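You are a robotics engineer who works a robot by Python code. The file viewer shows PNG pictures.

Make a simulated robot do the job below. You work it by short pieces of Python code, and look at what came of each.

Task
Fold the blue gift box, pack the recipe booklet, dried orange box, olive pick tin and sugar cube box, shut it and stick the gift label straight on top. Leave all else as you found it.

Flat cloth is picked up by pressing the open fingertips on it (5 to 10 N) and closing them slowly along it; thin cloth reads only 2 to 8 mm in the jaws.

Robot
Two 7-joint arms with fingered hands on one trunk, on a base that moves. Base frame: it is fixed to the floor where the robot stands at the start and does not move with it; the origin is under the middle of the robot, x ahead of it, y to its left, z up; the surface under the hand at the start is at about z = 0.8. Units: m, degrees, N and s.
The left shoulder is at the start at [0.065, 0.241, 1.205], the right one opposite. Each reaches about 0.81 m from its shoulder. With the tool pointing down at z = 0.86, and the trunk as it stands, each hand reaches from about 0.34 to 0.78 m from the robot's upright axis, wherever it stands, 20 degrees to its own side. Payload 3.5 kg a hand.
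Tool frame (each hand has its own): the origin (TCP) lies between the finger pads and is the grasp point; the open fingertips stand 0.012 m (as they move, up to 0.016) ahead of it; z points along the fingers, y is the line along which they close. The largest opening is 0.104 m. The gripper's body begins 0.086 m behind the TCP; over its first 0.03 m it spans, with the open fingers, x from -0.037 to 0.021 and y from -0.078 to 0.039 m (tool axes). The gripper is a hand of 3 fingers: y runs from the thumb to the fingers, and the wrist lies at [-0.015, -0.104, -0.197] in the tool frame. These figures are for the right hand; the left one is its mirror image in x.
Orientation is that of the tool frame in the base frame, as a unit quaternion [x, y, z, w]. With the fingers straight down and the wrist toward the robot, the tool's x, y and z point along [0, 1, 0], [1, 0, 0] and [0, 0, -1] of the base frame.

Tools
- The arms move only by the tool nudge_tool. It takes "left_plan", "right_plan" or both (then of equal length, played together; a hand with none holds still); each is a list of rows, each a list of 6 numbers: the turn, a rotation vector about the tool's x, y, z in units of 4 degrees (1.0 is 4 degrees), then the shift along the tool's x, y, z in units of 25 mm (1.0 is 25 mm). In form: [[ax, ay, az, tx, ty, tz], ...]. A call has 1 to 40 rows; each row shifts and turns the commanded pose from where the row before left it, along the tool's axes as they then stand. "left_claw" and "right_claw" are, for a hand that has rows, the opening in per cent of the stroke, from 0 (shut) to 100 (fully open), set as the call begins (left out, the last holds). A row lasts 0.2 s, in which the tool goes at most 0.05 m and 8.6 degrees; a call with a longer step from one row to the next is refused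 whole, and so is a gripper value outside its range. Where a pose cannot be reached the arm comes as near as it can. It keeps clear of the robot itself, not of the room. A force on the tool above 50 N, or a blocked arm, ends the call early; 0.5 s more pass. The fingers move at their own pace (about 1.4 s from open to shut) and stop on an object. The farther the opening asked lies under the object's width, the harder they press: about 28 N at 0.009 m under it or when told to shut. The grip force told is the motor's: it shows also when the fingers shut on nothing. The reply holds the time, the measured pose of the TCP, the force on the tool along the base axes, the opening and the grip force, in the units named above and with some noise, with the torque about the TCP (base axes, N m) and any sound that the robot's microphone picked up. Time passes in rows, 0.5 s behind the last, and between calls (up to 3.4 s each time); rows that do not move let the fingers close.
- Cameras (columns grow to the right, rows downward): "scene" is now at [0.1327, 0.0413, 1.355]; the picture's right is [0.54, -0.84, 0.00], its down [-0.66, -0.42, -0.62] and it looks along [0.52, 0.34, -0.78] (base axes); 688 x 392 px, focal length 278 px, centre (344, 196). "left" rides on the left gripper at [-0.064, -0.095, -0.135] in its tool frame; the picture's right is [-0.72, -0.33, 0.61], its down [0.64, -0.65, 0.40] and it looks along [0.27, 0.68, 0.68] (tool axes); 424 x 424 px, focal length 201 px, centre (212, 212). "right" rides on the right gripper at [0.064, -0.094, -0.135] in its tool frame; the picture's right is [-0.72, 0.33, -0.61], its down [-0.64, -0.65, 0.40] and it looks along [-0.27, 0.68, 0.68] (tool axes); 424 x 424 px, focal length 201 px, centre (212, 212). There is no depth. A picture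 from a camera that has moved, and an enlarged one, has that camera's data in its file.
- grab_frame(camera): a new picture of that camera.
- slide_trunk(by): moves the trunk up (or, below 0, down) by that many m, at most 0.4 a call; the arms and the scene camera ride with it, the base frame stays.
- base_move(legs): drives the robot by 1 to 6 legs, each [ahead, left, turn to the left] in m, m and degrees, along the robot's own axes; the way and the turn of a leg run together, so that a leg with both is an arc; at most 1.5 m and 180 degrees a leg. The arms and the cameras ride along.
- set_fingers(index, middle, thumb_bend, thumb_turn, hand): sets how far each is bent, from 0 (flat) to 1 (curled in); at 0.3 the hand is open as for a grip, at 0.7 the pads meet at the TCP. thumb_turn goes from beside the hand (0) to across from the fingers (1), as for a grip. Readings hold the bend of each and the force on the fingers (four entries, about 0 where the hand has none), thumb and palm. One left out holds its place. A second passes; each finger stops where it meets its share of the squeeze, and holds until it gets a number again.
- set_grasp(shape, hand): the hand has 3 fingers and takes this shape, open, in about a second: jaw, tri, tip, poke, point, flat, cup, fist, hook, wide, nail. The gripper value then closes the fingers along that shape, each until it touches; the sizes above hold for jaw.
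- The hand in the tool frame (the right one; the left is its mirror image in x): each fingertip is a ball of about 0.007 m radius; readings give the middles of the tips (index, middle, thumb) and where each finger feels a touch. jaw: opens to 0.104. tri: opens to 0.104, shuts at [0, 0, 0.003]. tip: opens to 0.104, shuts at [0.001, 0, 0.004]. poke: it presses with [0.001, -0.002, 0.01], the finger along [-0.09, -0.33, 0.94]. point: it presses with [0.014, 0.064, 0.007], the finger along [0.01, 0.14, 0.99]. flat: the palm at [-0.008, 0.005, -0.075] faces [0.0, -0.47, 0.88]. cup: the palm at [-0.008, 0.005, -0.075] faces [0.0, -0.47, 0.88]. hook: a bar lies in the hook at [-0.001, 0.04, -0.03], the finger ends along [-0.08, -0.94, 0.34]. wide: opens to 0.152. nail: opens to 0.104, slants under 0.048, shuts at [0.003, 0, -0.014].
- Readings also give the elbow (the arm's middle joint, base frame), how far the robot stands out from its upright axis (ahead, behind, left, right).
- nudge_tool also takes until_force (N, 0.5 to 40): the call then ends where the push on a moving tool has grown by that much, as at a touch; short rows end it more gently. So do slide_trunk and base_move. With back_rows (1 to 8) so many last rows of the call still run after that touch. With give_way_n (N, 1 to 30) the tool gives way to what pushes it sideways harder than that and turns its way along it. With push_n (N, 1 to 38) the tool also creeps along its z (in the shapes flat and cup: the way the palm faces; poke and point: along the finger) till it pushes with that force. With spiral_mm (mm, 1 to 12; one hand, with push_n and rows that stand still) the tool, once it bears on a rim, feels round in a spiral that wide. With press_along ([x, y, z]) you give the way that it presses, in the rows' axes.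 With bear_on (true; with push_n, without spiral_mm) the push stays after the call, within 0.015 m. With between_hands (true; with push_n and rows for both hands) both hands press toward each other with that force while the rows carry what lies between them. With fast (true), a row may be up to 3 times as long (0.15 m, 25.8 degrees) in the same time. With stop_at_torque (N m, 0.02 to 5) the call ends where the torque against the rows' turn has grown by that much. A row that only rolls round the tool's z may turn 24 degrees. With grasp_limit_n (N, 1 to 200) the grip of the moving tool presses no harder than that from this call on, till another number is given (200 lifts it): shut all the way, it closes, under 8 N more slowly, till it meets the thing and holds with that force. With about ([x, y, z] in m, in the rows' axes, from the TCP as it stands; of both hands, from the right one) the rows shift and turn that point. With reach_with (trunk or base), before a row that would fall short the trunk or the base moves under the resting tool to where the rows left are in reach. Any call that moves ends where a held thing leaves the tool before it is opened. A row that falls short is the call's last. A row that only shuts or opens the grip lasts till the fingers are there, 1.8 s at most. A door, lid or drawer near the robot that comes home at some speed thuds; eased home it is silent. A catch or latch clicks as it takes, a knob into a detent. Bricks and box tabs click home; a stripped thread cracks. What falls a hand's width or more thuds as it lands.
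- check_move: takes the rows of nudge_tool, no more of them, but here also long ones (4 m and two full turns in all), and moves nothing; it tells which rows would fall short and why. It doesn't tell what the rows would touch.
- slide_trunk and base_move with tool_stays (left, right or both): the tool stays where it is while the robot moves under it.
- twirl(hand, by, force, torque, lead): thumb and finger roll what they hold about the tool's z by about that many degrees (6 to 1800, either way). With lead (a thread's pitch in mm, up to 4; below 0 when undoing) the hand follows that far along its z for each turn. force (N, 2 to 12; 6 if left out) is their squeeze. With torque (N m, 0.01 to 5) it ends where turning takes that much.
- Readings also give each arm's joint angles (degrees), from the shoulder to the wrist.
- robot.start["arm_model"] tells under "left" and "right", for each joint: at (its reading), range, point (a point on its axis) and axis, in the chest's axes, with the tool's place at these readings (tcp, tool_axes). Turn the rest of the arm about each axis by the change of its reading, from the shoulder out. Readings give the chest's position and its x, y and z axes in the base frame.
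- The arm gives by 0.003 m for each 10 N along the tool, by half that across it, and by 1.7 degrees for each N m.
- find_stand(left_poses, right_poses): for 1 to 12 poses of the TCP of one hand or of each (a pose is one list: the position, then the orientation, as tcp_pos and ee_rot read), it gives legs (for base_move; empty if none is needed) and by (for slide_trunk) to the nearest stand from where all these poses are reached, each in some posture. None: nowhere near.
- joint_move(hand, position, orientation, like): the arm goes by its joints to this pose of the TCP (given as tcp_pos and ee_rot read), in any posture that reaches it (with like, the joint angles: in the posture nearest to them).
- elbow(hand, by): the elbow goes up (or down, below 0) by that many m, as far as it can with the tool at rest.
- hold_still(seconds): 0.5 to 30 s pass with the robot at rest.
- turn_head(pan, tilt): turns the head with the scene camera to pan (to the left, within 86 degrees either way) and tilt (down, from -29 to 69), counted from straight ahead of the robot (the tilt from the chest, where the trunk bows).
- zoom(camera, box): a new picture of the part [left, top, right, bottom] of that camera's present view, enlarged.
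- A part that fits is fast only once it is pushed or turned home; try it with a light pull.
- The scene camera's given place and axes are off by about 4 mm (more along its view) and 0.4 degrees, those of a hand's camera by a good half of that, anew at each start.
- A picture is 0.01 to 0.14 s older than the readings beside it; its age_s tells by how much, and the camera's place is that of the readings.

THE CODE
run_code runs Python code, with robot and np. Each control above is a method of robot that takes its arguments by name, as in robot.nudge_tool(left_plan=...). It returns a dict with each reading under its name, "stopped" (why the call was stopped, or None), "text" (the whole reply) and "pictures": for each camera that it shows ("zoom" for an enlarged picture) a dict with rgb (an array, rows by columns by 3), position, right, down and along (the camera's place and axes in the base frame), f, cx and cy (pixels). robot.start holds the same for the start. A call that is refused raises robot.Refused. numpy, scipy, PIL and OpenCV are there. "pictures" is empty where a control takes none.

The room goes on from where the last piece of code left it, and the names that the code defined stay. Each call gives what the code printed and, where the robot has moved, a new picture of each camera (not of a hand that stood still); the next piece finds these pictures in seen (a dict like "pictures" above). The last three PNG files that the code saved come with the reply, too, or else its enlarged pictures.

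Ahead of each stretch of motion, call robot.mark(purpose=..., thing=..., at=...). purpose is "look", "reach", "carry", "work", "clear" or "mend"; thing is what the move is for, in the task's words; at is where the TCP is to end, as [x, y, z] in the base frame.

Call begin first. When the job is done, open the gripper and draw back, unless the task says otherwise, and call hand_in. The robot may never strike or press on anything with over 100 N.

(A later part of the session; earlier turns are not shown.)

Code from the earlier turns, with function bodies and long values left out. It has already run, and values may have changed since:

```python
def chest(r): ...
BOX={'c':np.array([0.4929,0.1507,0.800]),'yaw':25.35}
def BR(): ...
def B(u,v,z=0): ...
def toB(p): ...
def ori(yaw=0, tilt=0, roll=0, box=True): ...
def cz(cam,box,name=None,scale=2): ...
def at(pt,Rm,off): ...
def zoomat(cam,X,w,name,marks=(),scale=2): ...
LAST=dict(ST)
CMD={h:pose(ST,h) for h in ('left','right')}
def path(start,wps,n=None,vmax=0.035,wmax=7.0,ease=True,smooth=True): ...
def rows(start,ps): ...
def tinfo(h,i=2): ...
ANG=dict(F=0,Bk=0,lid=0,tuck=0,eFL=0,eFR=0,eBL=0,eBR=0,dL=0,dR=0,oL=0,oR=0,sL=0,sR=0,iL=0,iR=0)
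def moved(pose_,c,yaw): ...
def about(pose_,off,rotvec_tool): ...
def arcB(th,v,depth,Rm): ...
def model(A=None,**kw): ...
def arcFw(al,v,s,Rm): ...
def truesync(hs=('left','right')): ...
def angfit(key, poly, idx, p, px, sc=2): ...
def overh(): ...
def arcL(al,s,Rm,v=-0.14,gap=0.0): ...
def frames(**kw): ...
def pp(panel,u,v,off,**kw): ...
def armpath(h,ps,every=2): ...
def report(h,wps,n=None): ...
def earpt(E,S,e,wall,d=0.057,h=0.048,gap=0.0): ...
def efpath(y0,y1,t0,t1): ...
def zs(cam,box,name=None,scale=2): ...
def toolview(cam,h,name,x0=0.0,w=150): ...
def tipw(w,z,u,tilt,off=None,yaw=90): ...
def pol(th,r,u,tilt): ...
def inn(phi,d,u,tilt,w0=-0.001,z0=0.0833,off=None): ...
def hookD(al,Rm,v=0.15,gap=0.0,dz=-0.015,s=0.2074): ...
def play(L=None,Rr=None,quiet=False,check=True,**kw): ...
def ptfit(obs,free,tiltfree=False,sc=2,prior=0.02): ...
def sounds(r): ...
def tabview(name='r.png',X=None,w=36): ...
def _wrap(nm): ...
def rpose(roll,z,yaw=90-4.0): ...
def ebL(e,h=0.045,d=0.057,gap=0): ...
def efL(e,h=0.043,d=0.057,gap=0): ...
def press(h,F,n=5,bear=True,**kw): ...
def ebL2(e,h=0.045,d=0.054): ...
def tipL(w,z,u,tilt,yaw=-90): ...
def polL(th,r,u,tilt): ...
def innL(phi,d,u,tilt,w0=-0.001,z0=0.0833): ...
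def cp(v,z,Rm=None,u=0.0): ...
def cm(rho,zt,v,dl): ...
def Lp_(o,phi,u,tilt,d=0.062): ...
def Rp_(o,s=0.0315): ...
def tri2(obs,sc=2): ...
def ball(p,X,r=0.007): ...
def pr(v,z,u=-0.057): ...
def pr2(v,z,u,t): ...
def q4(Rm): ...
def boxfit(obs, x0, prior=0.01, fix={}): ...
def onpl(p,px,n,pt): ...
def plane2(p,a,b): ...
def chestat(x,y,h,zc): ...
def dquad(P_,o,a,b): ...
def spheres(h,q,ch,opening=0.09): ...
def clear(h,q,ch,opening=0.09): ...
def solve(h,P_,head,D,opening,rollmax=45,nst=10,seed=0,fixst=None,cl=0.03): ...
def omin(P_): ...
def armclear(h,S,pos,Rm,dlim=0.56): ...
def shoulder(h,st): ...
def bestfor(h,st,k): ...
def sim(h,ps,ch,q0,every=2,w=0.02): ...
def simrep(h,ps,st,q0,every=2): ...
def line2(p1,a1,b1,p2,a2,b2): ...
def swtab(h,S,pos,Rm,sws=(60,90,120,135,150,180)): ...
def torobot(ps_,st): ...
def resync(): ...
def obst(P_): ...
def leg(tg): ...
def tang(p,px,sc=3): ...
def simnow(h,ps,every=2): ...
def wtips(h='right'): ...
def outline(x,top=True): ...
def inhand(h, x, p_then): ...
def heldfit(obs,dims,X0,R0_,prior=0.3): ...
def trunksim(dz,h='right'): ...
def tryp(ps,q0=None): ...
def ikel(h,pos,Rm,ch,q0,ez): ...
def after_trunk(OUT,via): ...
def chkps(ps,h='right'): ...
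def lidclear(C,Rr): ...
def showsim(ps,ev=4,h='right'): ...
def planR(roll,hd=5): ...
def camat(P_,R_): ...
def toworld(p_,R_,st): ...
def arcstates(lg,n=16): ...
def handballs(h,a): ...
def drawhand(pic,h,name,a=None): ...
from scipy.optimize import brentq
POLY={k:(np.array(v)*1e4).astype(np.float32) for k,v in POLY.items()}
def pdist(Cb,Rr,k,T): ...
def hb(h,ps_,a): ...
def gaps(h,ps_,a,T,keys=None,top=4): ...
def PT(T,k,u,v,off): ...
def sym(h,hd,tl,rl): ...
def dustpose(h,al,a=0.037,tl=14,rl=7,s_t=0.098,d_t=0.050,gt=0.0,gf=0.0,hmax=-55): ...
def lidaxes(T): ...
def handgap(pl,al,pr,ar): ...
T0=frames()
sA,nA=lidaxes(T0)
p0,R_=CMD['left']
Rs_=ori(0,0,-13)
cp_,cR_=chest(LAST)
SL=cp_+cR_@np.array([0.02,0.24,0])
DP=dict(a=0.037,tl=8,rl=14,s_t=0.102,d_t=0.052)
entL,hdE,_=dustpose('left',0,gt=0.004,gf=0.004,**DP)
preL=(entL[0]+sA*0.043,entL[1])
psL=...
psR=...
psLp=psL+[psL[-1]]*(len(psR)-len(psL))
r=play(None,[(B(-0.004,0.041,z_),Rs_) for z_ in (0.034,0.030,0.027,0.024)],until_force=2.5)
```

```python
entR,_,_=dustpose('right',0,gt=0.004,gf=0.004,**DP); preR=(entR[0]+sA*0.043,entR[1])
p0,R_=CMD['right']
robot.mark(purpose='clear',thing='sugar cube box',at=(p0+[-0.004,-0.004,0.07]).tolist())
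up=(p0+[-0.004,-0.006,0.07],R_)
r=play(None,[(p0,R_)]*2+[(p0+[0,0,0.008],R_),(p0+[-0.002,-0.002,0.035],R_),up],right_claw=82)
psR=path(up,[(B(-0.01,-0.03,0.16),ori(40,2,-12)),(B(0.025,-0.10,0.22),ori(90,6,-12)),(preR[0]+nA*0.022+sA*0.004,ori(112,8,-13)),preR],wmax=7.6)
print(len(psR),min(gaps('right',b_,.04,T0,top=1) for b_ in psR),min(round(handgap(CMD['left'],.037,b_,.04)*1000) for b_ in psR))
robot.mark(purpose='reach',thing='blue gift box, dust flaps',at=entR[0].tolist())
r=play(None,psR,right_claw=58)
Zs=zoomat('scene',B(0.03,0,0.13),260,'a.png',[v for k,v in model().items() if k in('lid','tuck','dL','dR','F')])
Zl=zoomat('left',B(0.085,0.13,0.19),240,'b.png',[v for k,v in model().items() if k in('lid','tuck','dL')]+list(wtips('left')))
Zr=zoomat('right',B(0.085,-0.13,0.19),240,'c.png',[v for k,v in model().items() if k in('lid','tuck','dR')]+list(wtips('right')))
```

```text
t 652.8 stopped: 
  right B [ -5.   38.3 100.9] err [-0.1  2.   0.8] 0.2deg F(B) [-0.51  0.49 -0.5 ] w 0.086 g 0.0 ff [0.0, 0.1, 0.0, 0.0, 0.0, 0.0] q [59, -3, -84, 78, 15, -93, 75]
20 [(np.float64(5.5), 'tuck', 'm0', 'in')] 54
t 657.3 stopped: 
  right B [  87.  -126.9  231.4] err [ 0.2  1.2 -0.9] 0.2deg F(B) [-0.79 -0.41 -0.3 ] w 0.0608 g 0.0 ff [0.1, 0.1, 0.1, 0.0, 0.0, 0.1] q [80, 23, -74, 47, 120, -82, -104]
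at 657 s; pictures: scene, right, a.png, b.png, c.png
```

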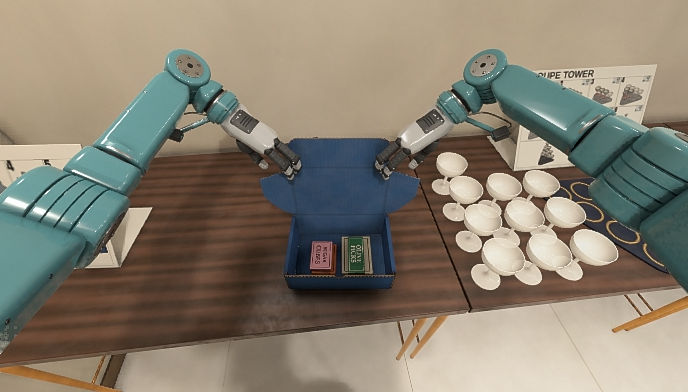

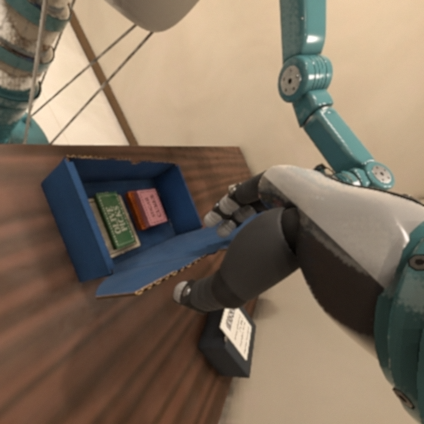

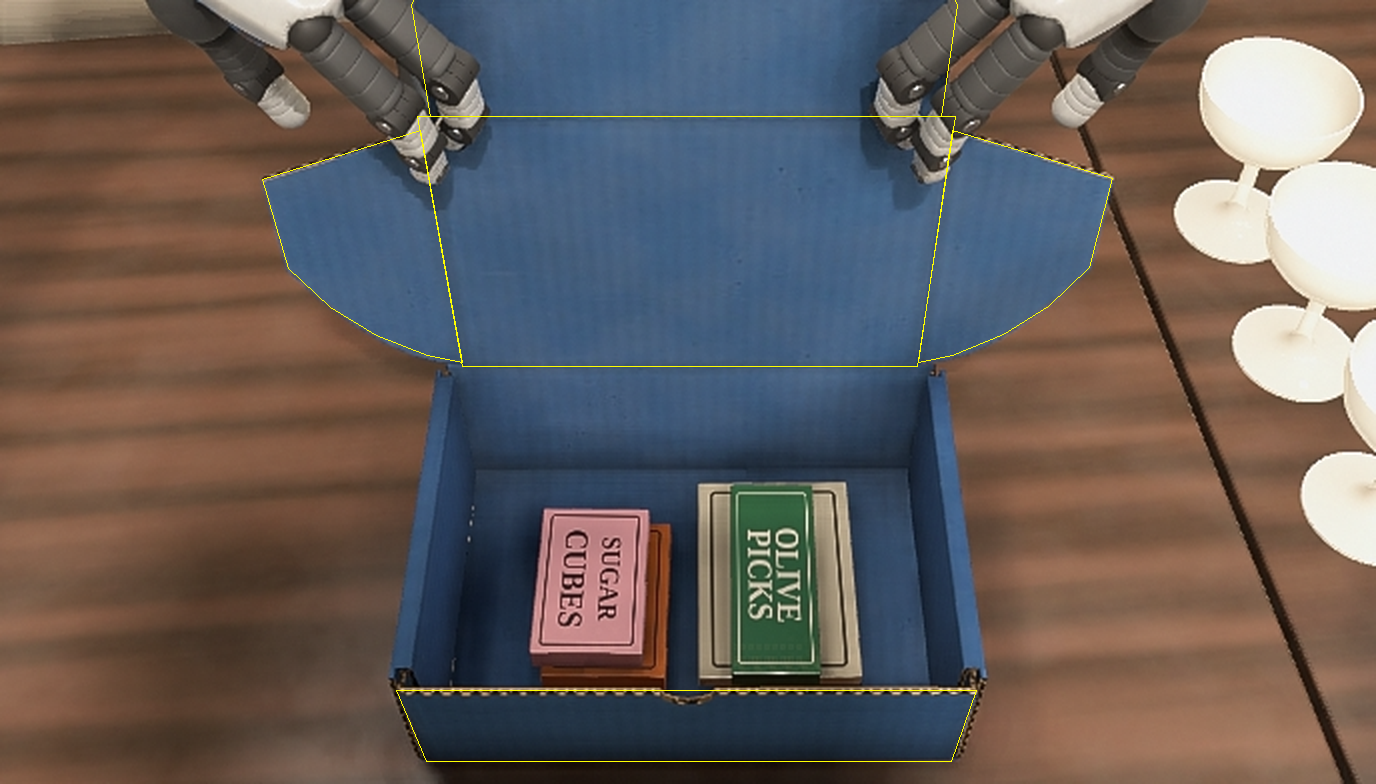

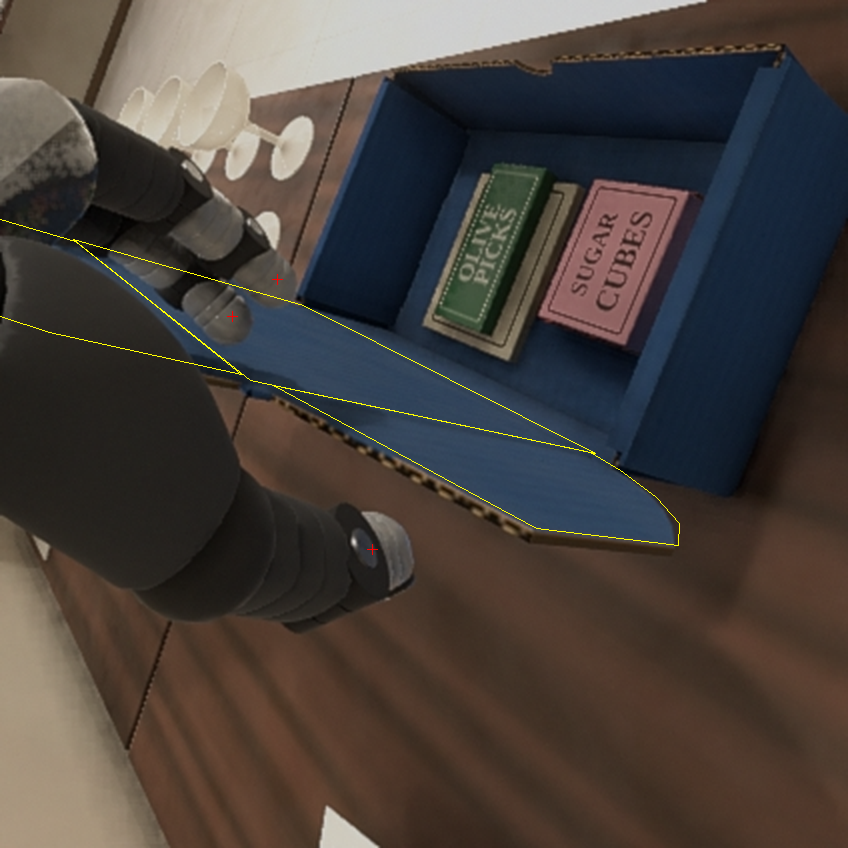

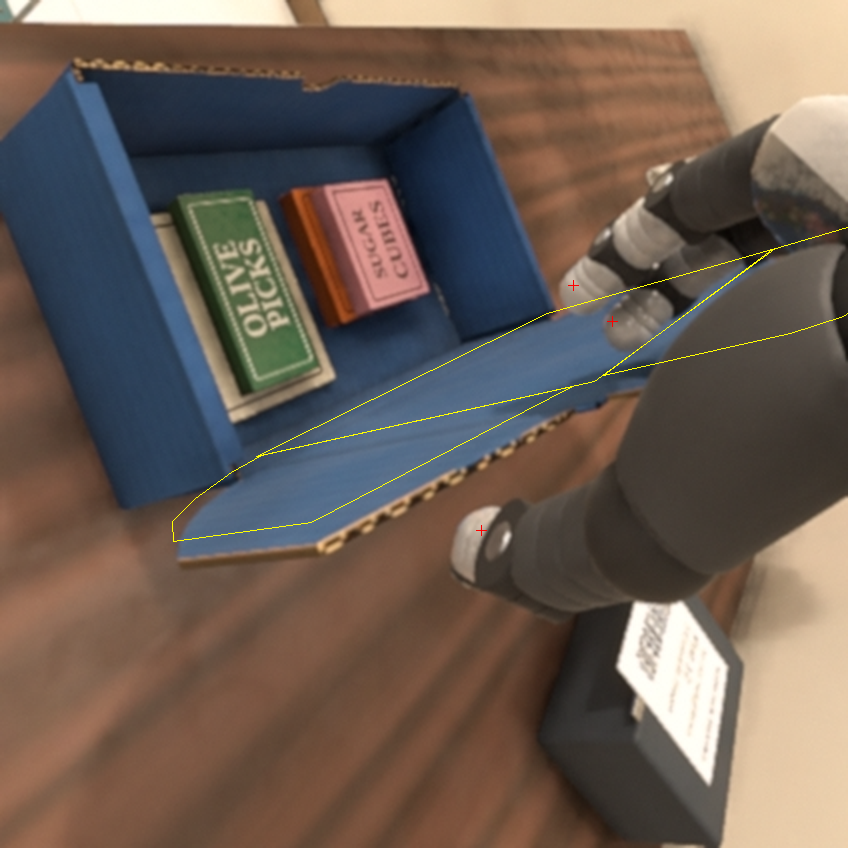

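```python
ZLAB2=cz('right',[185,290,275,380]); 
BOX['c'][0]+=0.002
def dustrun(h,als,gf=lambda al:0.0): return [dustpose(h,al,gf=gf(al),**DP)[0] for al in als]
ent={h:dustpose(h,0,gt=0.004,gf=0.004,**DP)[0] for h in('left','right')}
pl={h:path(CMD[h],[ent[h]],n=4)+dustrun(h,(0,6,13,21,30,40)) for h in ent}
robot.mark(purpose='work',thing='blue gift box, dust flaps',at=dustpose('left',105,**DP)[0][0].tolist())
print(robot.check_move(**{h+'_plan':rows(CMD[h],pl[h]+dustrun(h,(50,60,70,80,90,98,105),lambda al:0.002)) for h in pl})['text'][:200])
r=play(pl['left'],pl['right']); tinfo('left'); tinfo('right')
def look3(ang,X=None,w=260,keys=('lid','tuck','dL','dR','F'),cams=('scene','left','right')):
    m=model(**ang); out=[]
    for cam,nm_ in zip(cams,('a.png','b.png','c.png')):
        out.append(zoomat(cam,B(0.03,0,0.14) if X is None else X,w if cam=='scene' else 424,nm_,[v for k,v in m.items() if k in keys]))
    return out
Z3=look3(dict(dL=40,dR=40))
```

```text
every row is in reach
left fingertips at the last pose, as now bent (base frame): [[0.542, -0.079, 0.993], [0.557, -0.072, 0.998], [0.515, -0.009, 0.985]]
right fingertips at the last pose, as now ben
t 659.8 stopped: 
  left B [ 65.5 119.  191.4] err [ 0.1  1.9 -0.3] 0.1deg F(B) [-0.02  1.3  -0.2 ] w 0.0598 g 0.0 ff [0.0, 2.2, 0.1, 0.0, 1.9, 0.0] q [46, 27, -33, 86, 73, -73, -60]
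  right B [  65.8 -118.   191.7] err [ 0.4 -0.8 -0. ] 0.3deg F(B) [-0.17 -2.2  -1.  ] w 0.0596 g 0.1 ff [0.0, 2.1, 0.1, 0.0, 2.0, 0.1] q [77, 40, -85, 86, 102, -41, -54]
left tips [[63.9, 80.8, 190.9], [81.0, 85.4, 195.5], [62.9, 156.7, 184.5]] touch [None, [86.7, 84.9, 192.1], [50.6, 159.7, 203.1]]
right tips [[64.8, -80.7, 190.8], [80.2, -83.5, 195.7], [63.2, -155.0, 183.9]] touch [None, [86.3, -83.4, 191.2], [51.9, -158.3, 203.0]]
at 660 s; pictures: scene, right, left, a.png, b.png, c.png
```

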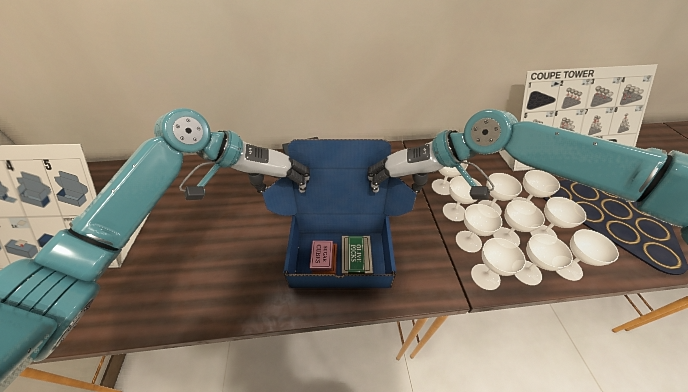

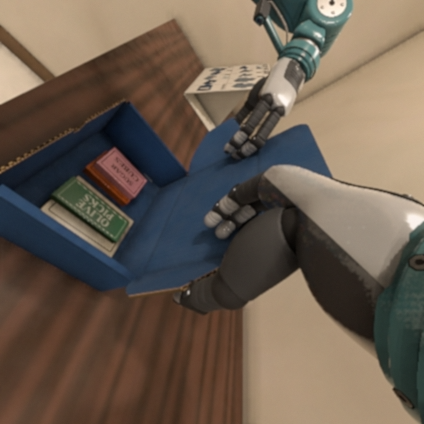

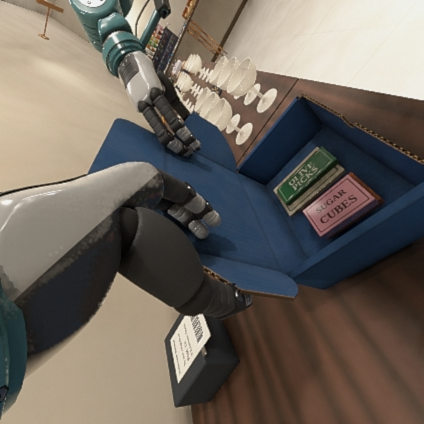

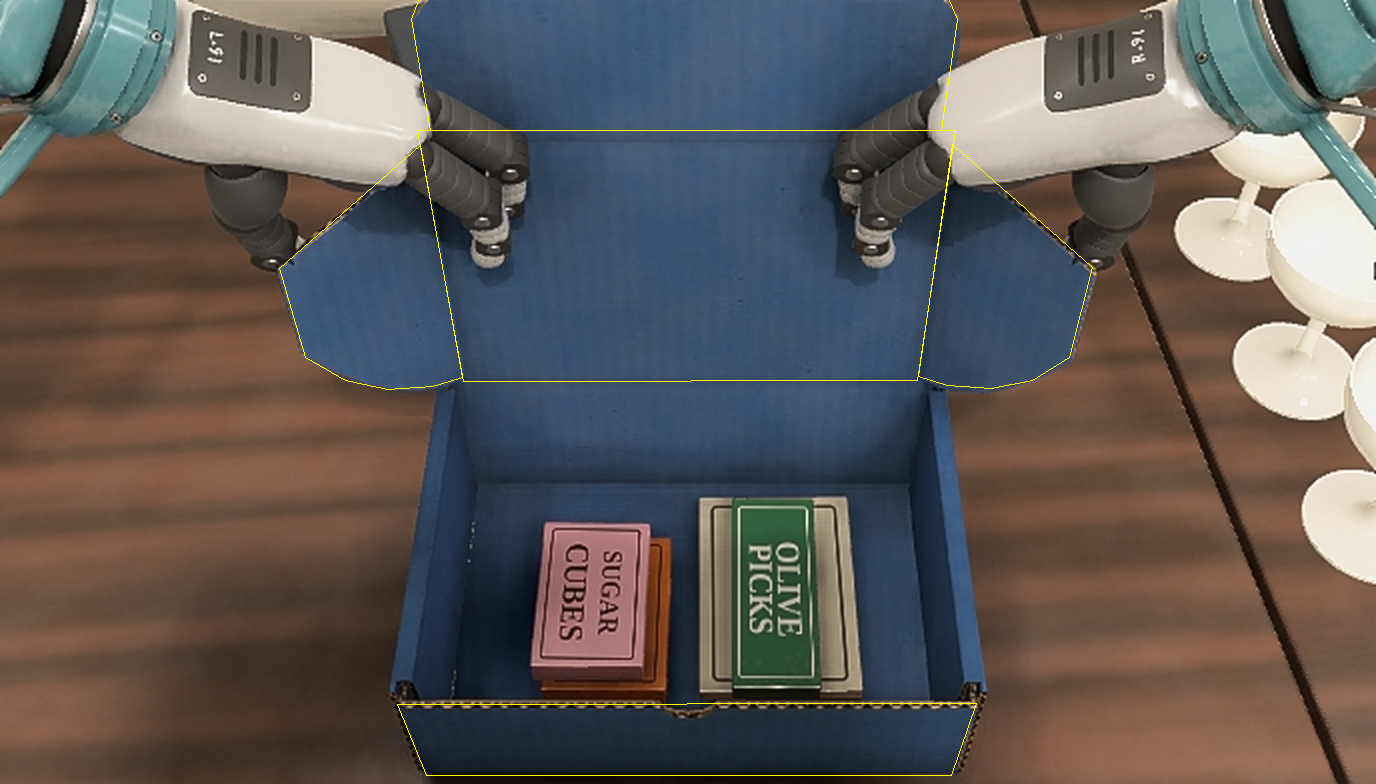

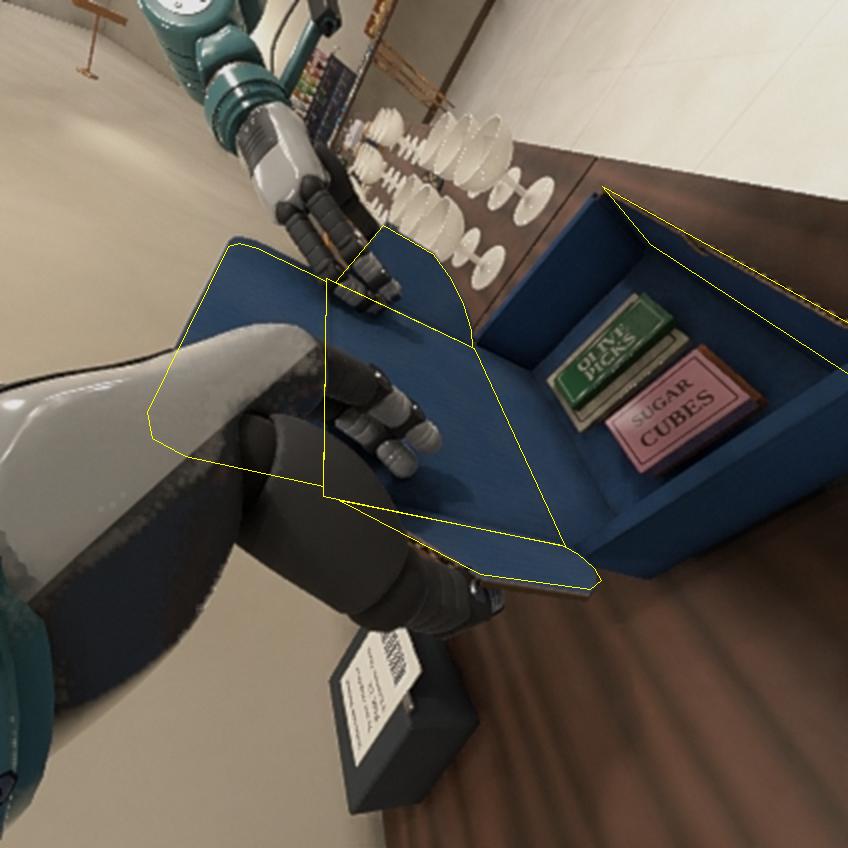

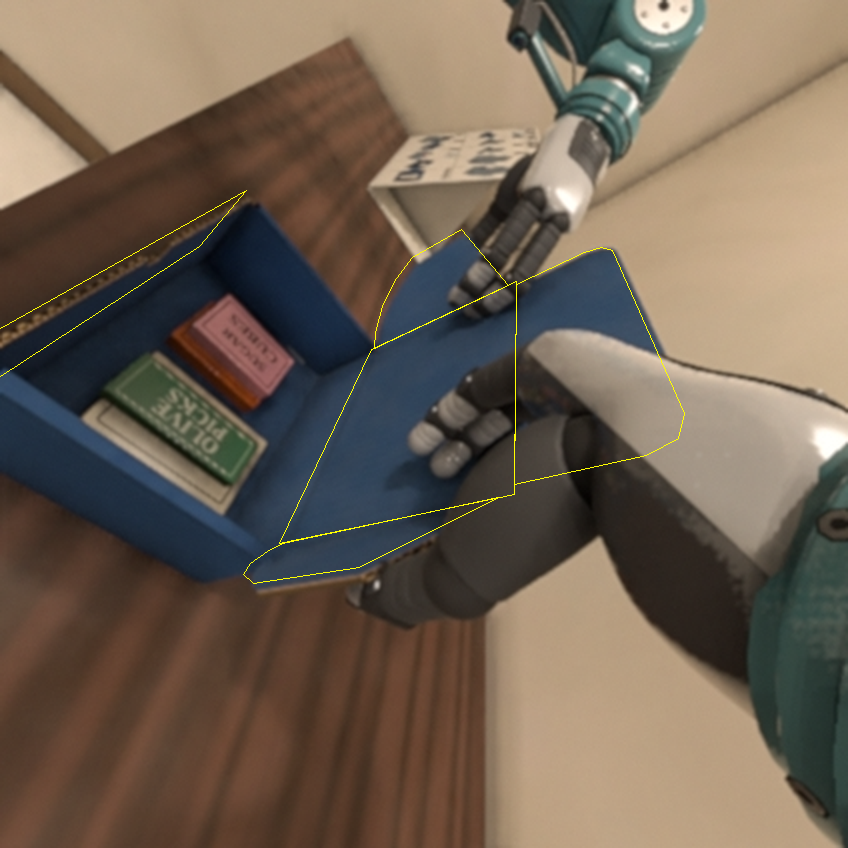

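```python
als=(48,58,68,78,88,97,103,106)
pl={h:dustrun(h,als,lambda al:0.002*min(1,(al-40)/40)) for h in('left','right')}
r=play(pl['left']+[pl['left'][-1]]*2,pl['right']+[pl['right'][-1]]*2); tinfo('left'); tinfo('right')
Z3=look3(dict(dL=106,dR=106))
```

```text
t 662.5 stopped: 
  left B [ 51.6  70.3 193. ] err [ 0.1  1.5 -0.2] 0.2deg Fmean(B) [0.31 1.53 0.31] w 0.0633 g 0.0 ff [0.0, 0.0, 0.1, 0.0, 1.1, 0.0] q [42, 23, -36, 100, 48, -69, -26]
  right B [ 51.6 -68.5 193.8] err [0.  0.3 0.6] 0.4deg Fmean(B) [ 0.45 -1.53  0.19] w 0.0616 g 0.0 ff [0.0, 0.0, 0.0, 0.1, 1.7, 0.0] q [79, 37, -91, 100, 57, -38, 7]
left tips [[63.2, 33.7, 192.4], [78.5, 42.2, 197.0], [34.7, 109.4, 184.0]] touch [None, None, [35.9, 101.6, 185.1]]
right tips [[63.6, -33.2, 193.0], [79.0, -39.6, 197.8], [33.9, -103.0, 185.0]] touch [None, None, [36.8, -96.1, 185.3]]
at 662 s; pictures: scene, right, left, a.png, b.png, c.png
```

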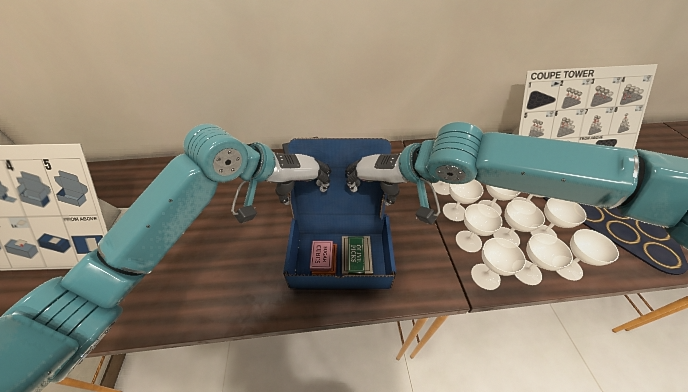

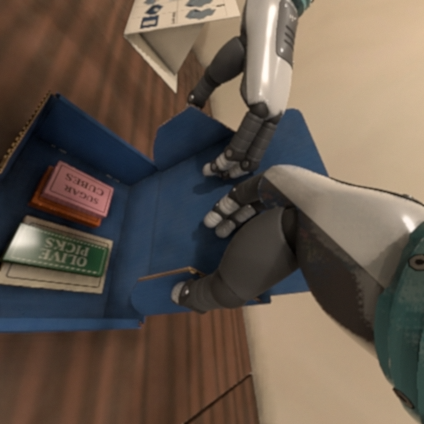

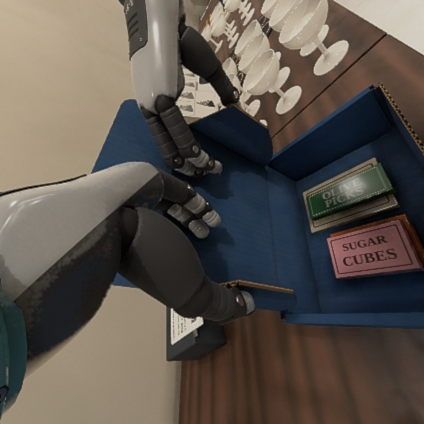

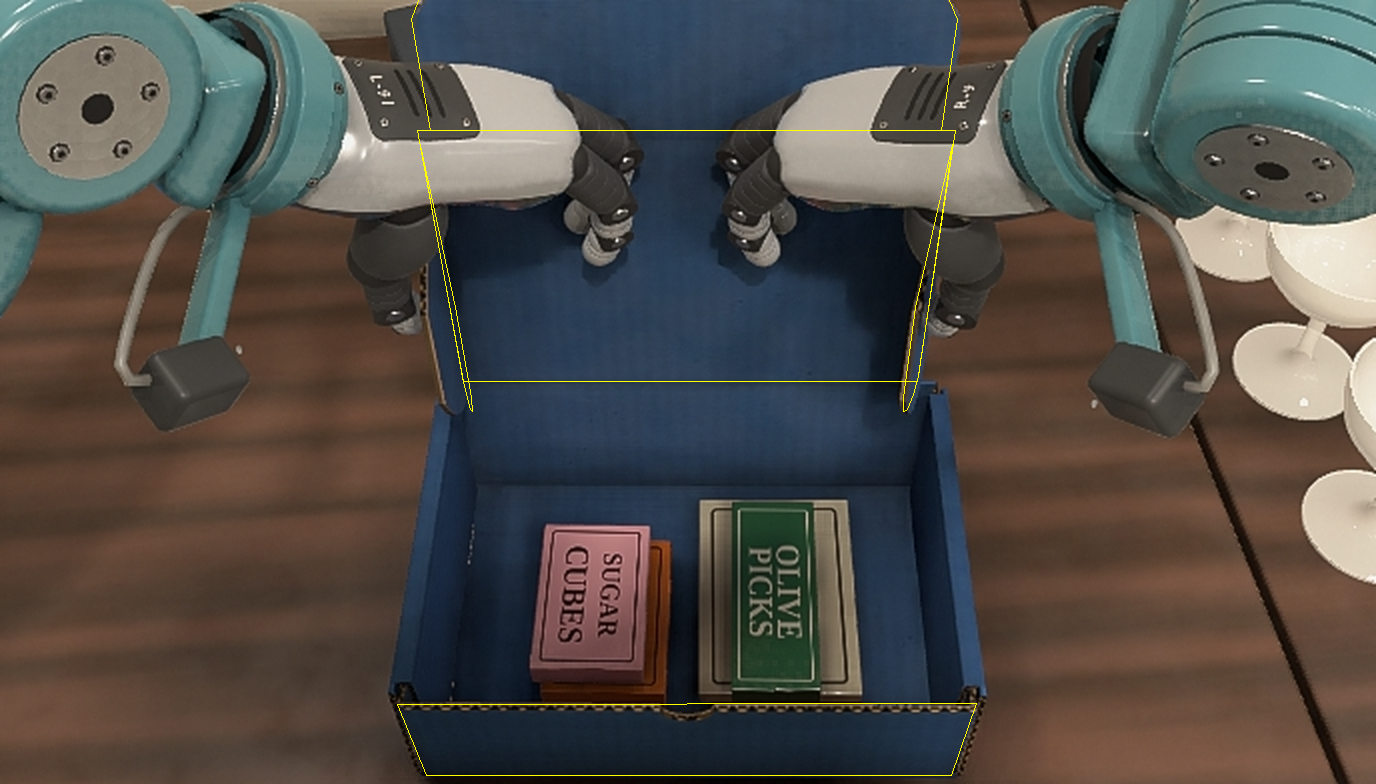

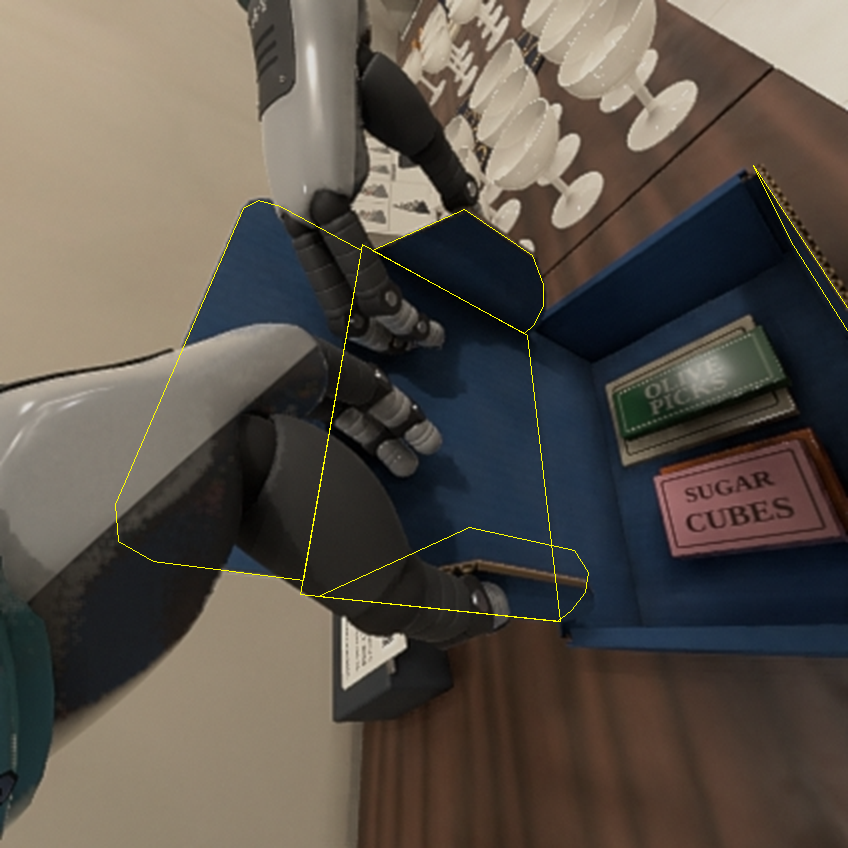

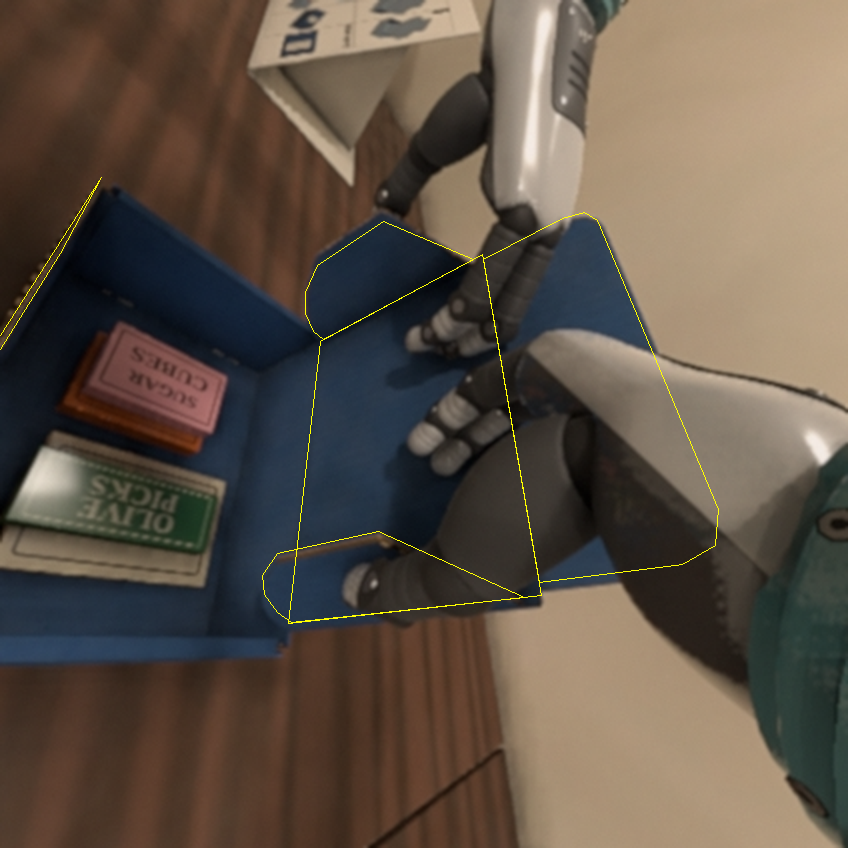

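```python
import inspect
ANG['dL']=97; ANG['dR']=104
zz=look3(dict(dL=97,dR=104))
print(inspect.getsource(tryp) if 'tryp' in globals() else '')
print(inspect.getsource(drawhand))
print(POLY.keys())
print({k:v for k,v in LAST.items() if k!='text'})
```

```text
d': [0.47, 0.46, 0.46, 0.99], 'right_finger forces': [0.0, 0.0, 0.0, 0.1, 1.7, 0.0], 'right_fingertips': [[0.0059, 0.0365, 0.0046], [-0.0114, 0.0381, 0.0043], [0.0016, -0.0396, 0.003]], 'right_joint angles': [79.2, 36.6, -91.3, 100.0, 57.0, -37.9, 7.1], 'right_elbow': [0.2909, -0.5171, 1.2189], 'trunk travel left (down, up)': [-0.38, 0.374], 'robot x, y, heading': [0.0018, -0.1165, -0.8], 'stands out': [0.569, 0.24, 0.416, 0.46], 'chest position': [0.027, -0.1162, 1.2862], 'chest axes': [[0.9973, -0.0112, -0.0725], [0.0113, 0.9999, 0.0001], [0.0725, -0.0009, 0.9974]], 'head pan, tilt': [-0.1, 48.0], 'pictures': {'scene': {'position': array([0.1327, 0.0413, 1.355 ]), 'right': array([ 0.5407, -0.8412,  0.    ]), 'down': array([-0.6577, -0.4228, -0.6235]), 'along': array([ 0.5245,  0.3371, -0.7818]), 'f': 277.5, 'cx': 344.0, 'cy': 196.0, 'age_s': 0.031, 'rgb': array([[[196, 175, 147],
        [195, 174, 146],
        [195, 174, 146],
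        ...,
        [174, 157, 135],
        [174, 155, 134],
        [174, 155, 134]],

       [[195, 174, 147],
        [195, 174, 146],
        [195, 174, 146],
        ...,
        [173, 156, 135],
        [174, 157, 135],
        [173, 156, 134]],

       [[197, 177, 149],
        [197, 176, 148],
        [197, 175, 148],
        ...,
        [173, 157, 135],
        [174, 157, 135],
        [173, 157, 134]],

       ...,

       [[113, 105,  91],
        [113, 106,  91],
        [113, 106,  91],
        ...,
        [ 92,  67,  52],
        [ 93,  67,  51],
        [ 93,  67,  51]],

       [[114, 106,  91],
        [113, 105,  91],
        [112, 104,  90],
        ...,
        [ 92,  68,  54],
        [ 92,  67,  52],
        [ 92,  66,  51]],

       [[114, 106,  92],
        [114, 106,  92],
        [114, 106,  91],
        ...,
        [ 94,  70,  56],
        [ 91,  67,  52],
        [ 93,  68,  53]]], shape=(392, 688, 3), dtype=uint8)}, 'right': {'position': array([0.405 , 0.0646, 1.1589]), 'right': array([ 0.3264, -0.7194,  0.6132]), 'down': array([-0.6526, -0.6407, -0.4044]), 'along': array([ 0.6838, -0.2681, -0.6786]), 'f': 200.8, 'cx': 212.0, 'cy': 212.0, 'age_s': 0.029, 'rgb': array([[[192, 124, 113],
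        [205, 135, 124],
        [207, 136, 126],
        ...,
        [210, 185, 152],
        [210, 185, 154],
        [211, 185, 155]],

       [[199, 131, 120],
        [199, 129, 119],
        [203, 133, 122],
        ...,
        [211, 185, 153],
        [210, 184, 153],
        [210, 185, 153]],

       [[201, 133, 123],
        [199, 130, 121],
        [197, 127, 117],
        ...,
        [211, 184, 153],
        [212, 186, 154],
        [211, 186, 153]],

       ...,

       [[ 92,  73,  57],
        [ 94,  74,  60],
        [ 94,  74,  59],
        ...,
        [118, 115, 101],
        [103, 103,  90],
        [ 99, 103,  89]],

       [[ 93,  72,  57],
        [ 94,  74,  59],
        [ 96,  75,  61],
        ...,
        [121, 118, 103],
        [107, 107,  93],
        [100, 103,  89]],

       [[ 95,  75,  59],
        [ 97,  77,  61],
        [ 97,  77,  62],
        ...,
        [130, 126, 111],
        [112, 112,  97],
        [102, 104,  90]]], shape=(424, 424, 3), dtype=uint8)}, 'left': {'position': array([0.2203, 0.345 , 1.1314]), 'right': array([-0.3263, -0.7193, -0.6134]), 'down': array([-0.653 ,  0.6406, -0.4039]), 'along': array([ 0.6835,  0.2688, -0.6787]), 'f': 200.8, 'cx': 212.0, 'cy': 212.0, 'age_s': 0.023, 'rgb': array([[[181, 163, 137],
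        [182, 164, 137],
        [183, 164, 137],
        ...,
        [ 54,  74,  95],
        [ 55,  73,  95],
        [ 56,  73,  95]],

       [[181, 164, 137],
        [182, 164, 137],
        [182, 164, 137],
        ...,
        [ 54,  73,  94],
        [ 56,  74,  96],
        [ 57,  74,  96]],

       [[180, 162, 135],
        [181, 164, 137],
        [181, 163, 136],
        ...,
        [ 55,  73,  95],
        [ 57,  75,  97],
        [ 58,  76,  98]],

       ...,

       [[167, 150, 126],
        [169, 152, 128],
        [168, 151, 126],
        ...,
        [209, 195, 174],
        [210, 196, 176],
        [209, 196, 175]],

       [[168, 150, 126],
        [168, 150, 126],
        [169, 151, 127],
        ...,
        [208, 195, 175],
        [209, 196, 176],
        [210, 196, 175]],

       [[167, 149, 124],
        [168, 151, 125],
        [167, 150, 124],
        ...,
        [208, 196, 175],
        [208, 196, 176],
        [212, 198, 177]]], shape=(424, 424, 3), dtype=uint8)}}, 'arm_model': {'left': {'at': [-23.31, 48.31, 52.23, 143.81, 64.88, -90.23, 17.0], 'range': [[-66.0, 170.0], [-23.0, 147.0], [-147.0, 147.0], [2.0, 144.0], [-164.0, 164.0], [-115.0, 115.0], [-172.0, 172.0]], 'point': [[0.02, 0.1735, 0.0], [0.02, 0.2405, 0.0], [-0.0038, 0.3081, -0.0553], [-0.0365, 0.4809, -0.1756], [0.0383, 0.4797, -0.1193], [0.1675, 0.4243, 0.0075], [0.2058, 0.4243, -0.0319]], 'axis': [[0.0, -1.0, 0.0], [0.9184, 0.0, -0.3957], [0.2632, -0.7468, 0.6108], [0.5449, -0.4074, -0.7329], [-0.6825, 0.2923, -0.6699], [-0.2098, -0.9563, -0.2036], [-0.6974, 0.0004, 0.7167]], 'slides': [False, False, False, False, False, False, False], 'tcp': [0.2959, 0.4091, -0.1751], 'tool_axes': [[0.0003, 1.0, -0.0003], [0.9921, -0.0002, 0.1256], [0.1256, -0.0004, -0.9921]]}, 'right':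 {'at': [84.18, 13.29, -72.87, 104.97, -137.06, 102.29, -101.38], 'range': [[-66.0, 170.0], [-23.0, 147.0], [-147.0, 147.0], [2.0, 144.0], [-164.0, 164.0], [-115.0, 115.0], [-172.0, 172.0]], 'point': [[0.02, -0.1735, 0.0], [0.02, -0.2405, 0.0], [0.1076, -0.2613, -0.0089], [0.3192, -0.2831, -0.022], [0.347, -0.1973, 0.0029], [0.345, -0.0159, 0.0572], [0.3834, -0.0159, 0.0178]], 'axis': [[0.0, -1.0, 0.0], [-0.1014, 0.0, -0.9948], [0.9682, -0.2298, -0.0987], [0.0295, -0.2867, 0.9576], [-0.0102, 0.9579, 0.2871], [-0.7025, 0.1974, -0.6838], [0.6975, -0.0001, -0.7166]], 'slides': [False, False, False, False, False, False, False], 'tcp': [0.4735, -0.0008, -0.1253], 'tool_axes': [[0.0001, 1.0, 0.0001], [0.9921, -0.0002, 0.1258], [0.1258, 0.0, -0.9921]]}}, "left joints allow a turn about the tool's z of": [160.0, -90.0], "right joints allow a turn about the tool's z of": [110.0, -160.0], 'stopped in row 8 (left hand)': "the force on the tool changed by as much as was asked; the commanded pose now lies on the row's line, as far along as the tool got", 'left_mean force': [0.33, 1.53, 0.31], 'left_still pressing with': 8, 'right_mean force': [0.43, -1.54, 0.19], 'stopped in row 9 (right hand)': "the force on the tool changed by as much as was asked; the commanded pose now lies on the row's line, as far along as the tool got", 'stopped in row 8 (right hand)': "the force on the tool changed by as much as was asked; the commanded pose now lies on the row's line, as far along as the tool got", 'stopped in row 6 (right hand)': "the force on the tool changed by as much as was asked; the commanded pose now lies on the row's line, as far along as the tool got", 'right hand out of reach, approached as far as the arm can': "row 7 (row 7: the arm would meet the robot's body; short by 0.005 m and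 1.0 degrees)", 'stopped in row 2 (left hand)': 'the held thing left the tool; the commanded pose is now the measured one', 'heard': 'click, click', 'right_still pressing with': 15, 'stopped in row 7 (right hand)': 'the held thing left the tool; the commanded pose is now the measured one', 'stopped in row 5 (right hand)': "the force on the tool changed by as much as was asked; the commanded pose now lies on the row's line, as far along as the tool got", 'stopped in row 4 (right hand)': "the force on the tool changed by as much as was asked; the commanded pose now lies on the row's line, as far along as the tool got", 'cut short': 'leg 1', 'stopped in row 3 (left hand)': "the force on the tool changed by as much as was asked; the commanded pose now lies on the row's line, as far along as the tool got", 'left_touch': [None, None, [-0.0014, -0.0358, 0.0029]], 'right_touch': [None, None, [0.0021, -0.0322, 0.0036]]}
at 662 s; pictures: a.png, b.png, c.png
```

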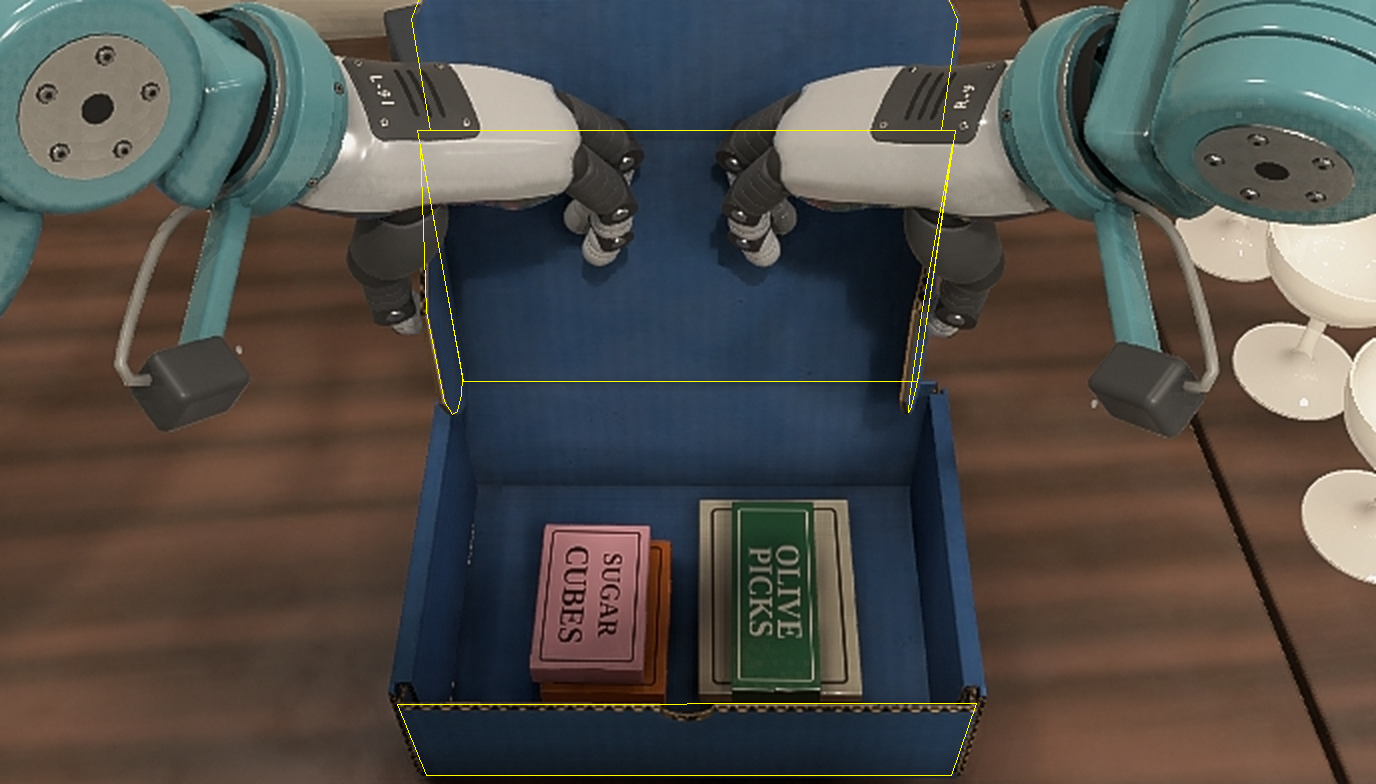

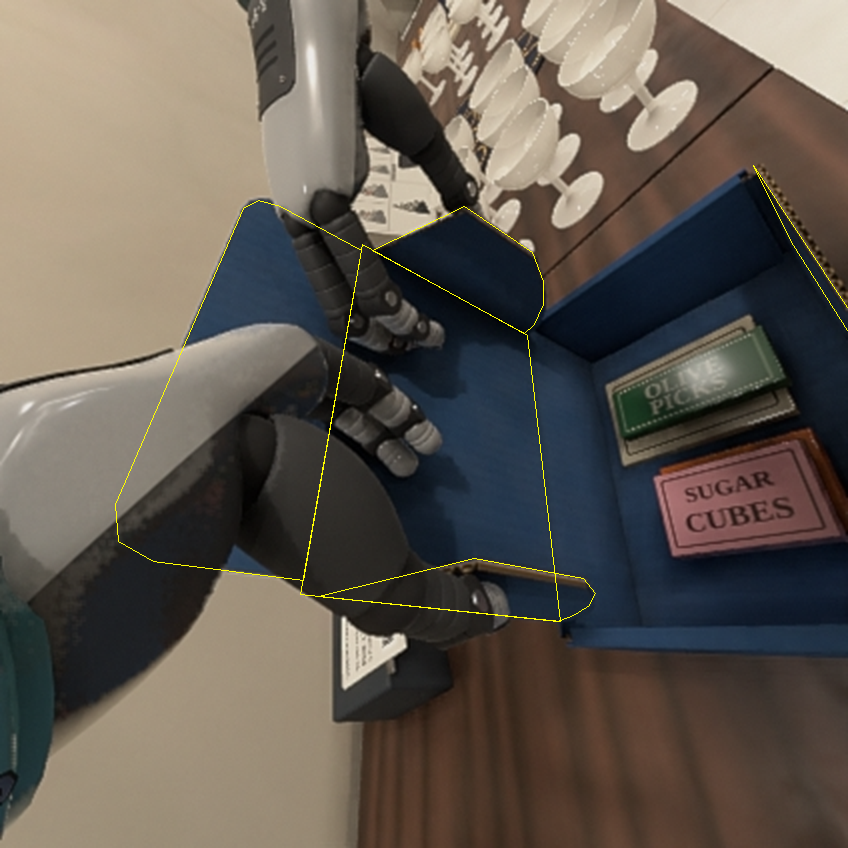

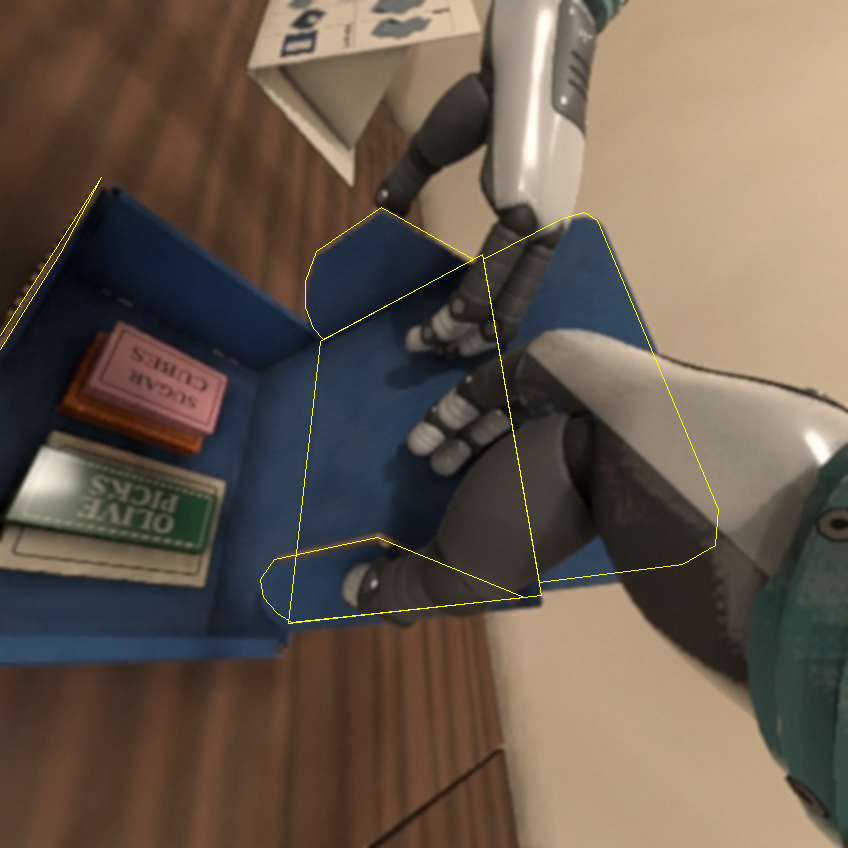

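```python
LAST.pop('pictures',None); LAST.pop('arm_model',None)
A58=0.0375
def touchpose(h,Rm,a,T,k,u,v,side,balls=None,gap=0.0,ref=None):
    """TCP (or ball ref) over panel point (u,v), moved along the panel normal till the hand has this gap. side=+1 outer"""
    N,C,Rr=handballs(h,a); m=np.array([True if balls is None else (n in balls) for n in N]); off0=np.zeros(3) if ref is None else C[N.index(ref)]
    def mk(o): return at(PT(T,k,u,v,side*o),Rm,off0)
    def g(o):
        _,Cb,_=hb(h,mk(o),a); d,nz=pdist(Cb[m],Rr[m],k,T); return np.where((nz*side>0)&(d<0),-0.01,d).min()-gap
    os_=np.arange(0.07,0.0,-0.002); 
    for o1,o2 in zip(os_[:-1],os_[1:]):
        if g(o2)<0: return mk(brentq(g,o2,o1))
    raise RuntimeError('no touch')
for rl in (75,82,90):
  for s_ in (0.115,0.122,0.128):
    T=frames(lid=6,tuck=85,dL=57,dR=57)
    Rm=ori(-90,0,rl); pl=touchpose('left',Rm,A58,T,'lid',.156+s_,0.0,-1)
    print(rl,s_,np.round(toB(pl[0]),3),gaps('left',pl,A58,T,top=4))
print(np.round(toB(CMD['left'][0]),4),np.round(toB(CMD['right'][0]),4),dustpose('left',106,gf=0.002,**DP)[1])
```

```text
75 0.115 [ 0.061 -0.     0.195] [(np.float64(-0.0), 'lid', 'm0', 'in'), (np.float64(3.8), 'tuck', 'm3', 'in'), (np.float64(54.9), 'dR', 'm1', 'in'), (np.float64(58.9), 'dL', 't1', 'in')]
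75 0.122 [ 0.061 -0.     0.202] [(np.float64(-3.2), 'tuck', 'm3', 'in'), (np.float64(-0.0), 'lid', 'm0', 'in'), (np.float64(54.9), 'dR', 'm1', 'in'), (np.float64(58.9), 'dL', 't1', 'in')]
75 0.128 [0.061 0.    0.207] [(np.float64(-8.0), 'tuck', 'm3', 'in'), (np.float64(0.0), 'lid', 'm0', 'in'), (np.float64(54.9), 'dR', 'm1', 'in'), (np.float64(58.9), 'dL', 't1', 'in')]
82 0.115 [0.063 0.    0.195] [(np.float64(-0.0), 'lid', 'm0', 'in'), (np.float64(10.4), 'tuck', 'm3', 'in'), (np.float64(46.8), 'iL', 'cam', 'out'), (np.float64(47.5), 'F', 'cam', 'in')]
82 0.122 [ 0.062 -0.     0.202] [(np.float64(-0.0), 'lid', 'm0', 'in'), (np.float64(3.5), 'tuck', 'm3', 'in'), (np.float64(53.6), 'iL', 'cam', 'out'), (np.float64(54.5), 'F', 'cam', 'in')]
82 0.128 [0.062 0.    0.208] [(np.float64(-2.5), 'tuck', 'm3', 'in'), (np.float64(0.0), 'lid', 'm0', 'in'), (np.float64(55.0), 'dR', 'm1', 'in'), (np.float64(58.6), 'dL', 't1', 'in')]
90 0.115 [0.064 0.    0.195] [(np.float64(0.0), 'lid', 'm0', 'in'), (np.float64(18.3), 'tuck', 'm3', 'in'), (np.float64(27.9), 'iL', 'cam', 'out'), (np.float64(29.1), 'F', 'cam', 'in')]
90 0.122 [ 0.064 -0.     0.202] [(np.float64(-0.0), 'lid', 'm0', 'in'), (np.float64(11.4), 'tuck', 'm3', 'in'), (np.float64(34.6), 'iL', 'cam', 'out'), (np.float64(35.9), 'F', 'cam', 'in')]
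90 0.128 [0.064 0.    0.208] [(np.float64(0.0), 'lid', 'm0', 'in'), (np.float64(5.4), 'tuck', 'm3', 'in'), (np.float64(40.4), 'iL', 'cam', 'out'), (np.float64(41.8), 'F', 'cam', 'in')]
[0.0515 0.0687 0.1932] [ 0.0515 -0.0687  0.1932] -62.33042738190813
at 662 s; pictures: none, as the robot has not moved
```

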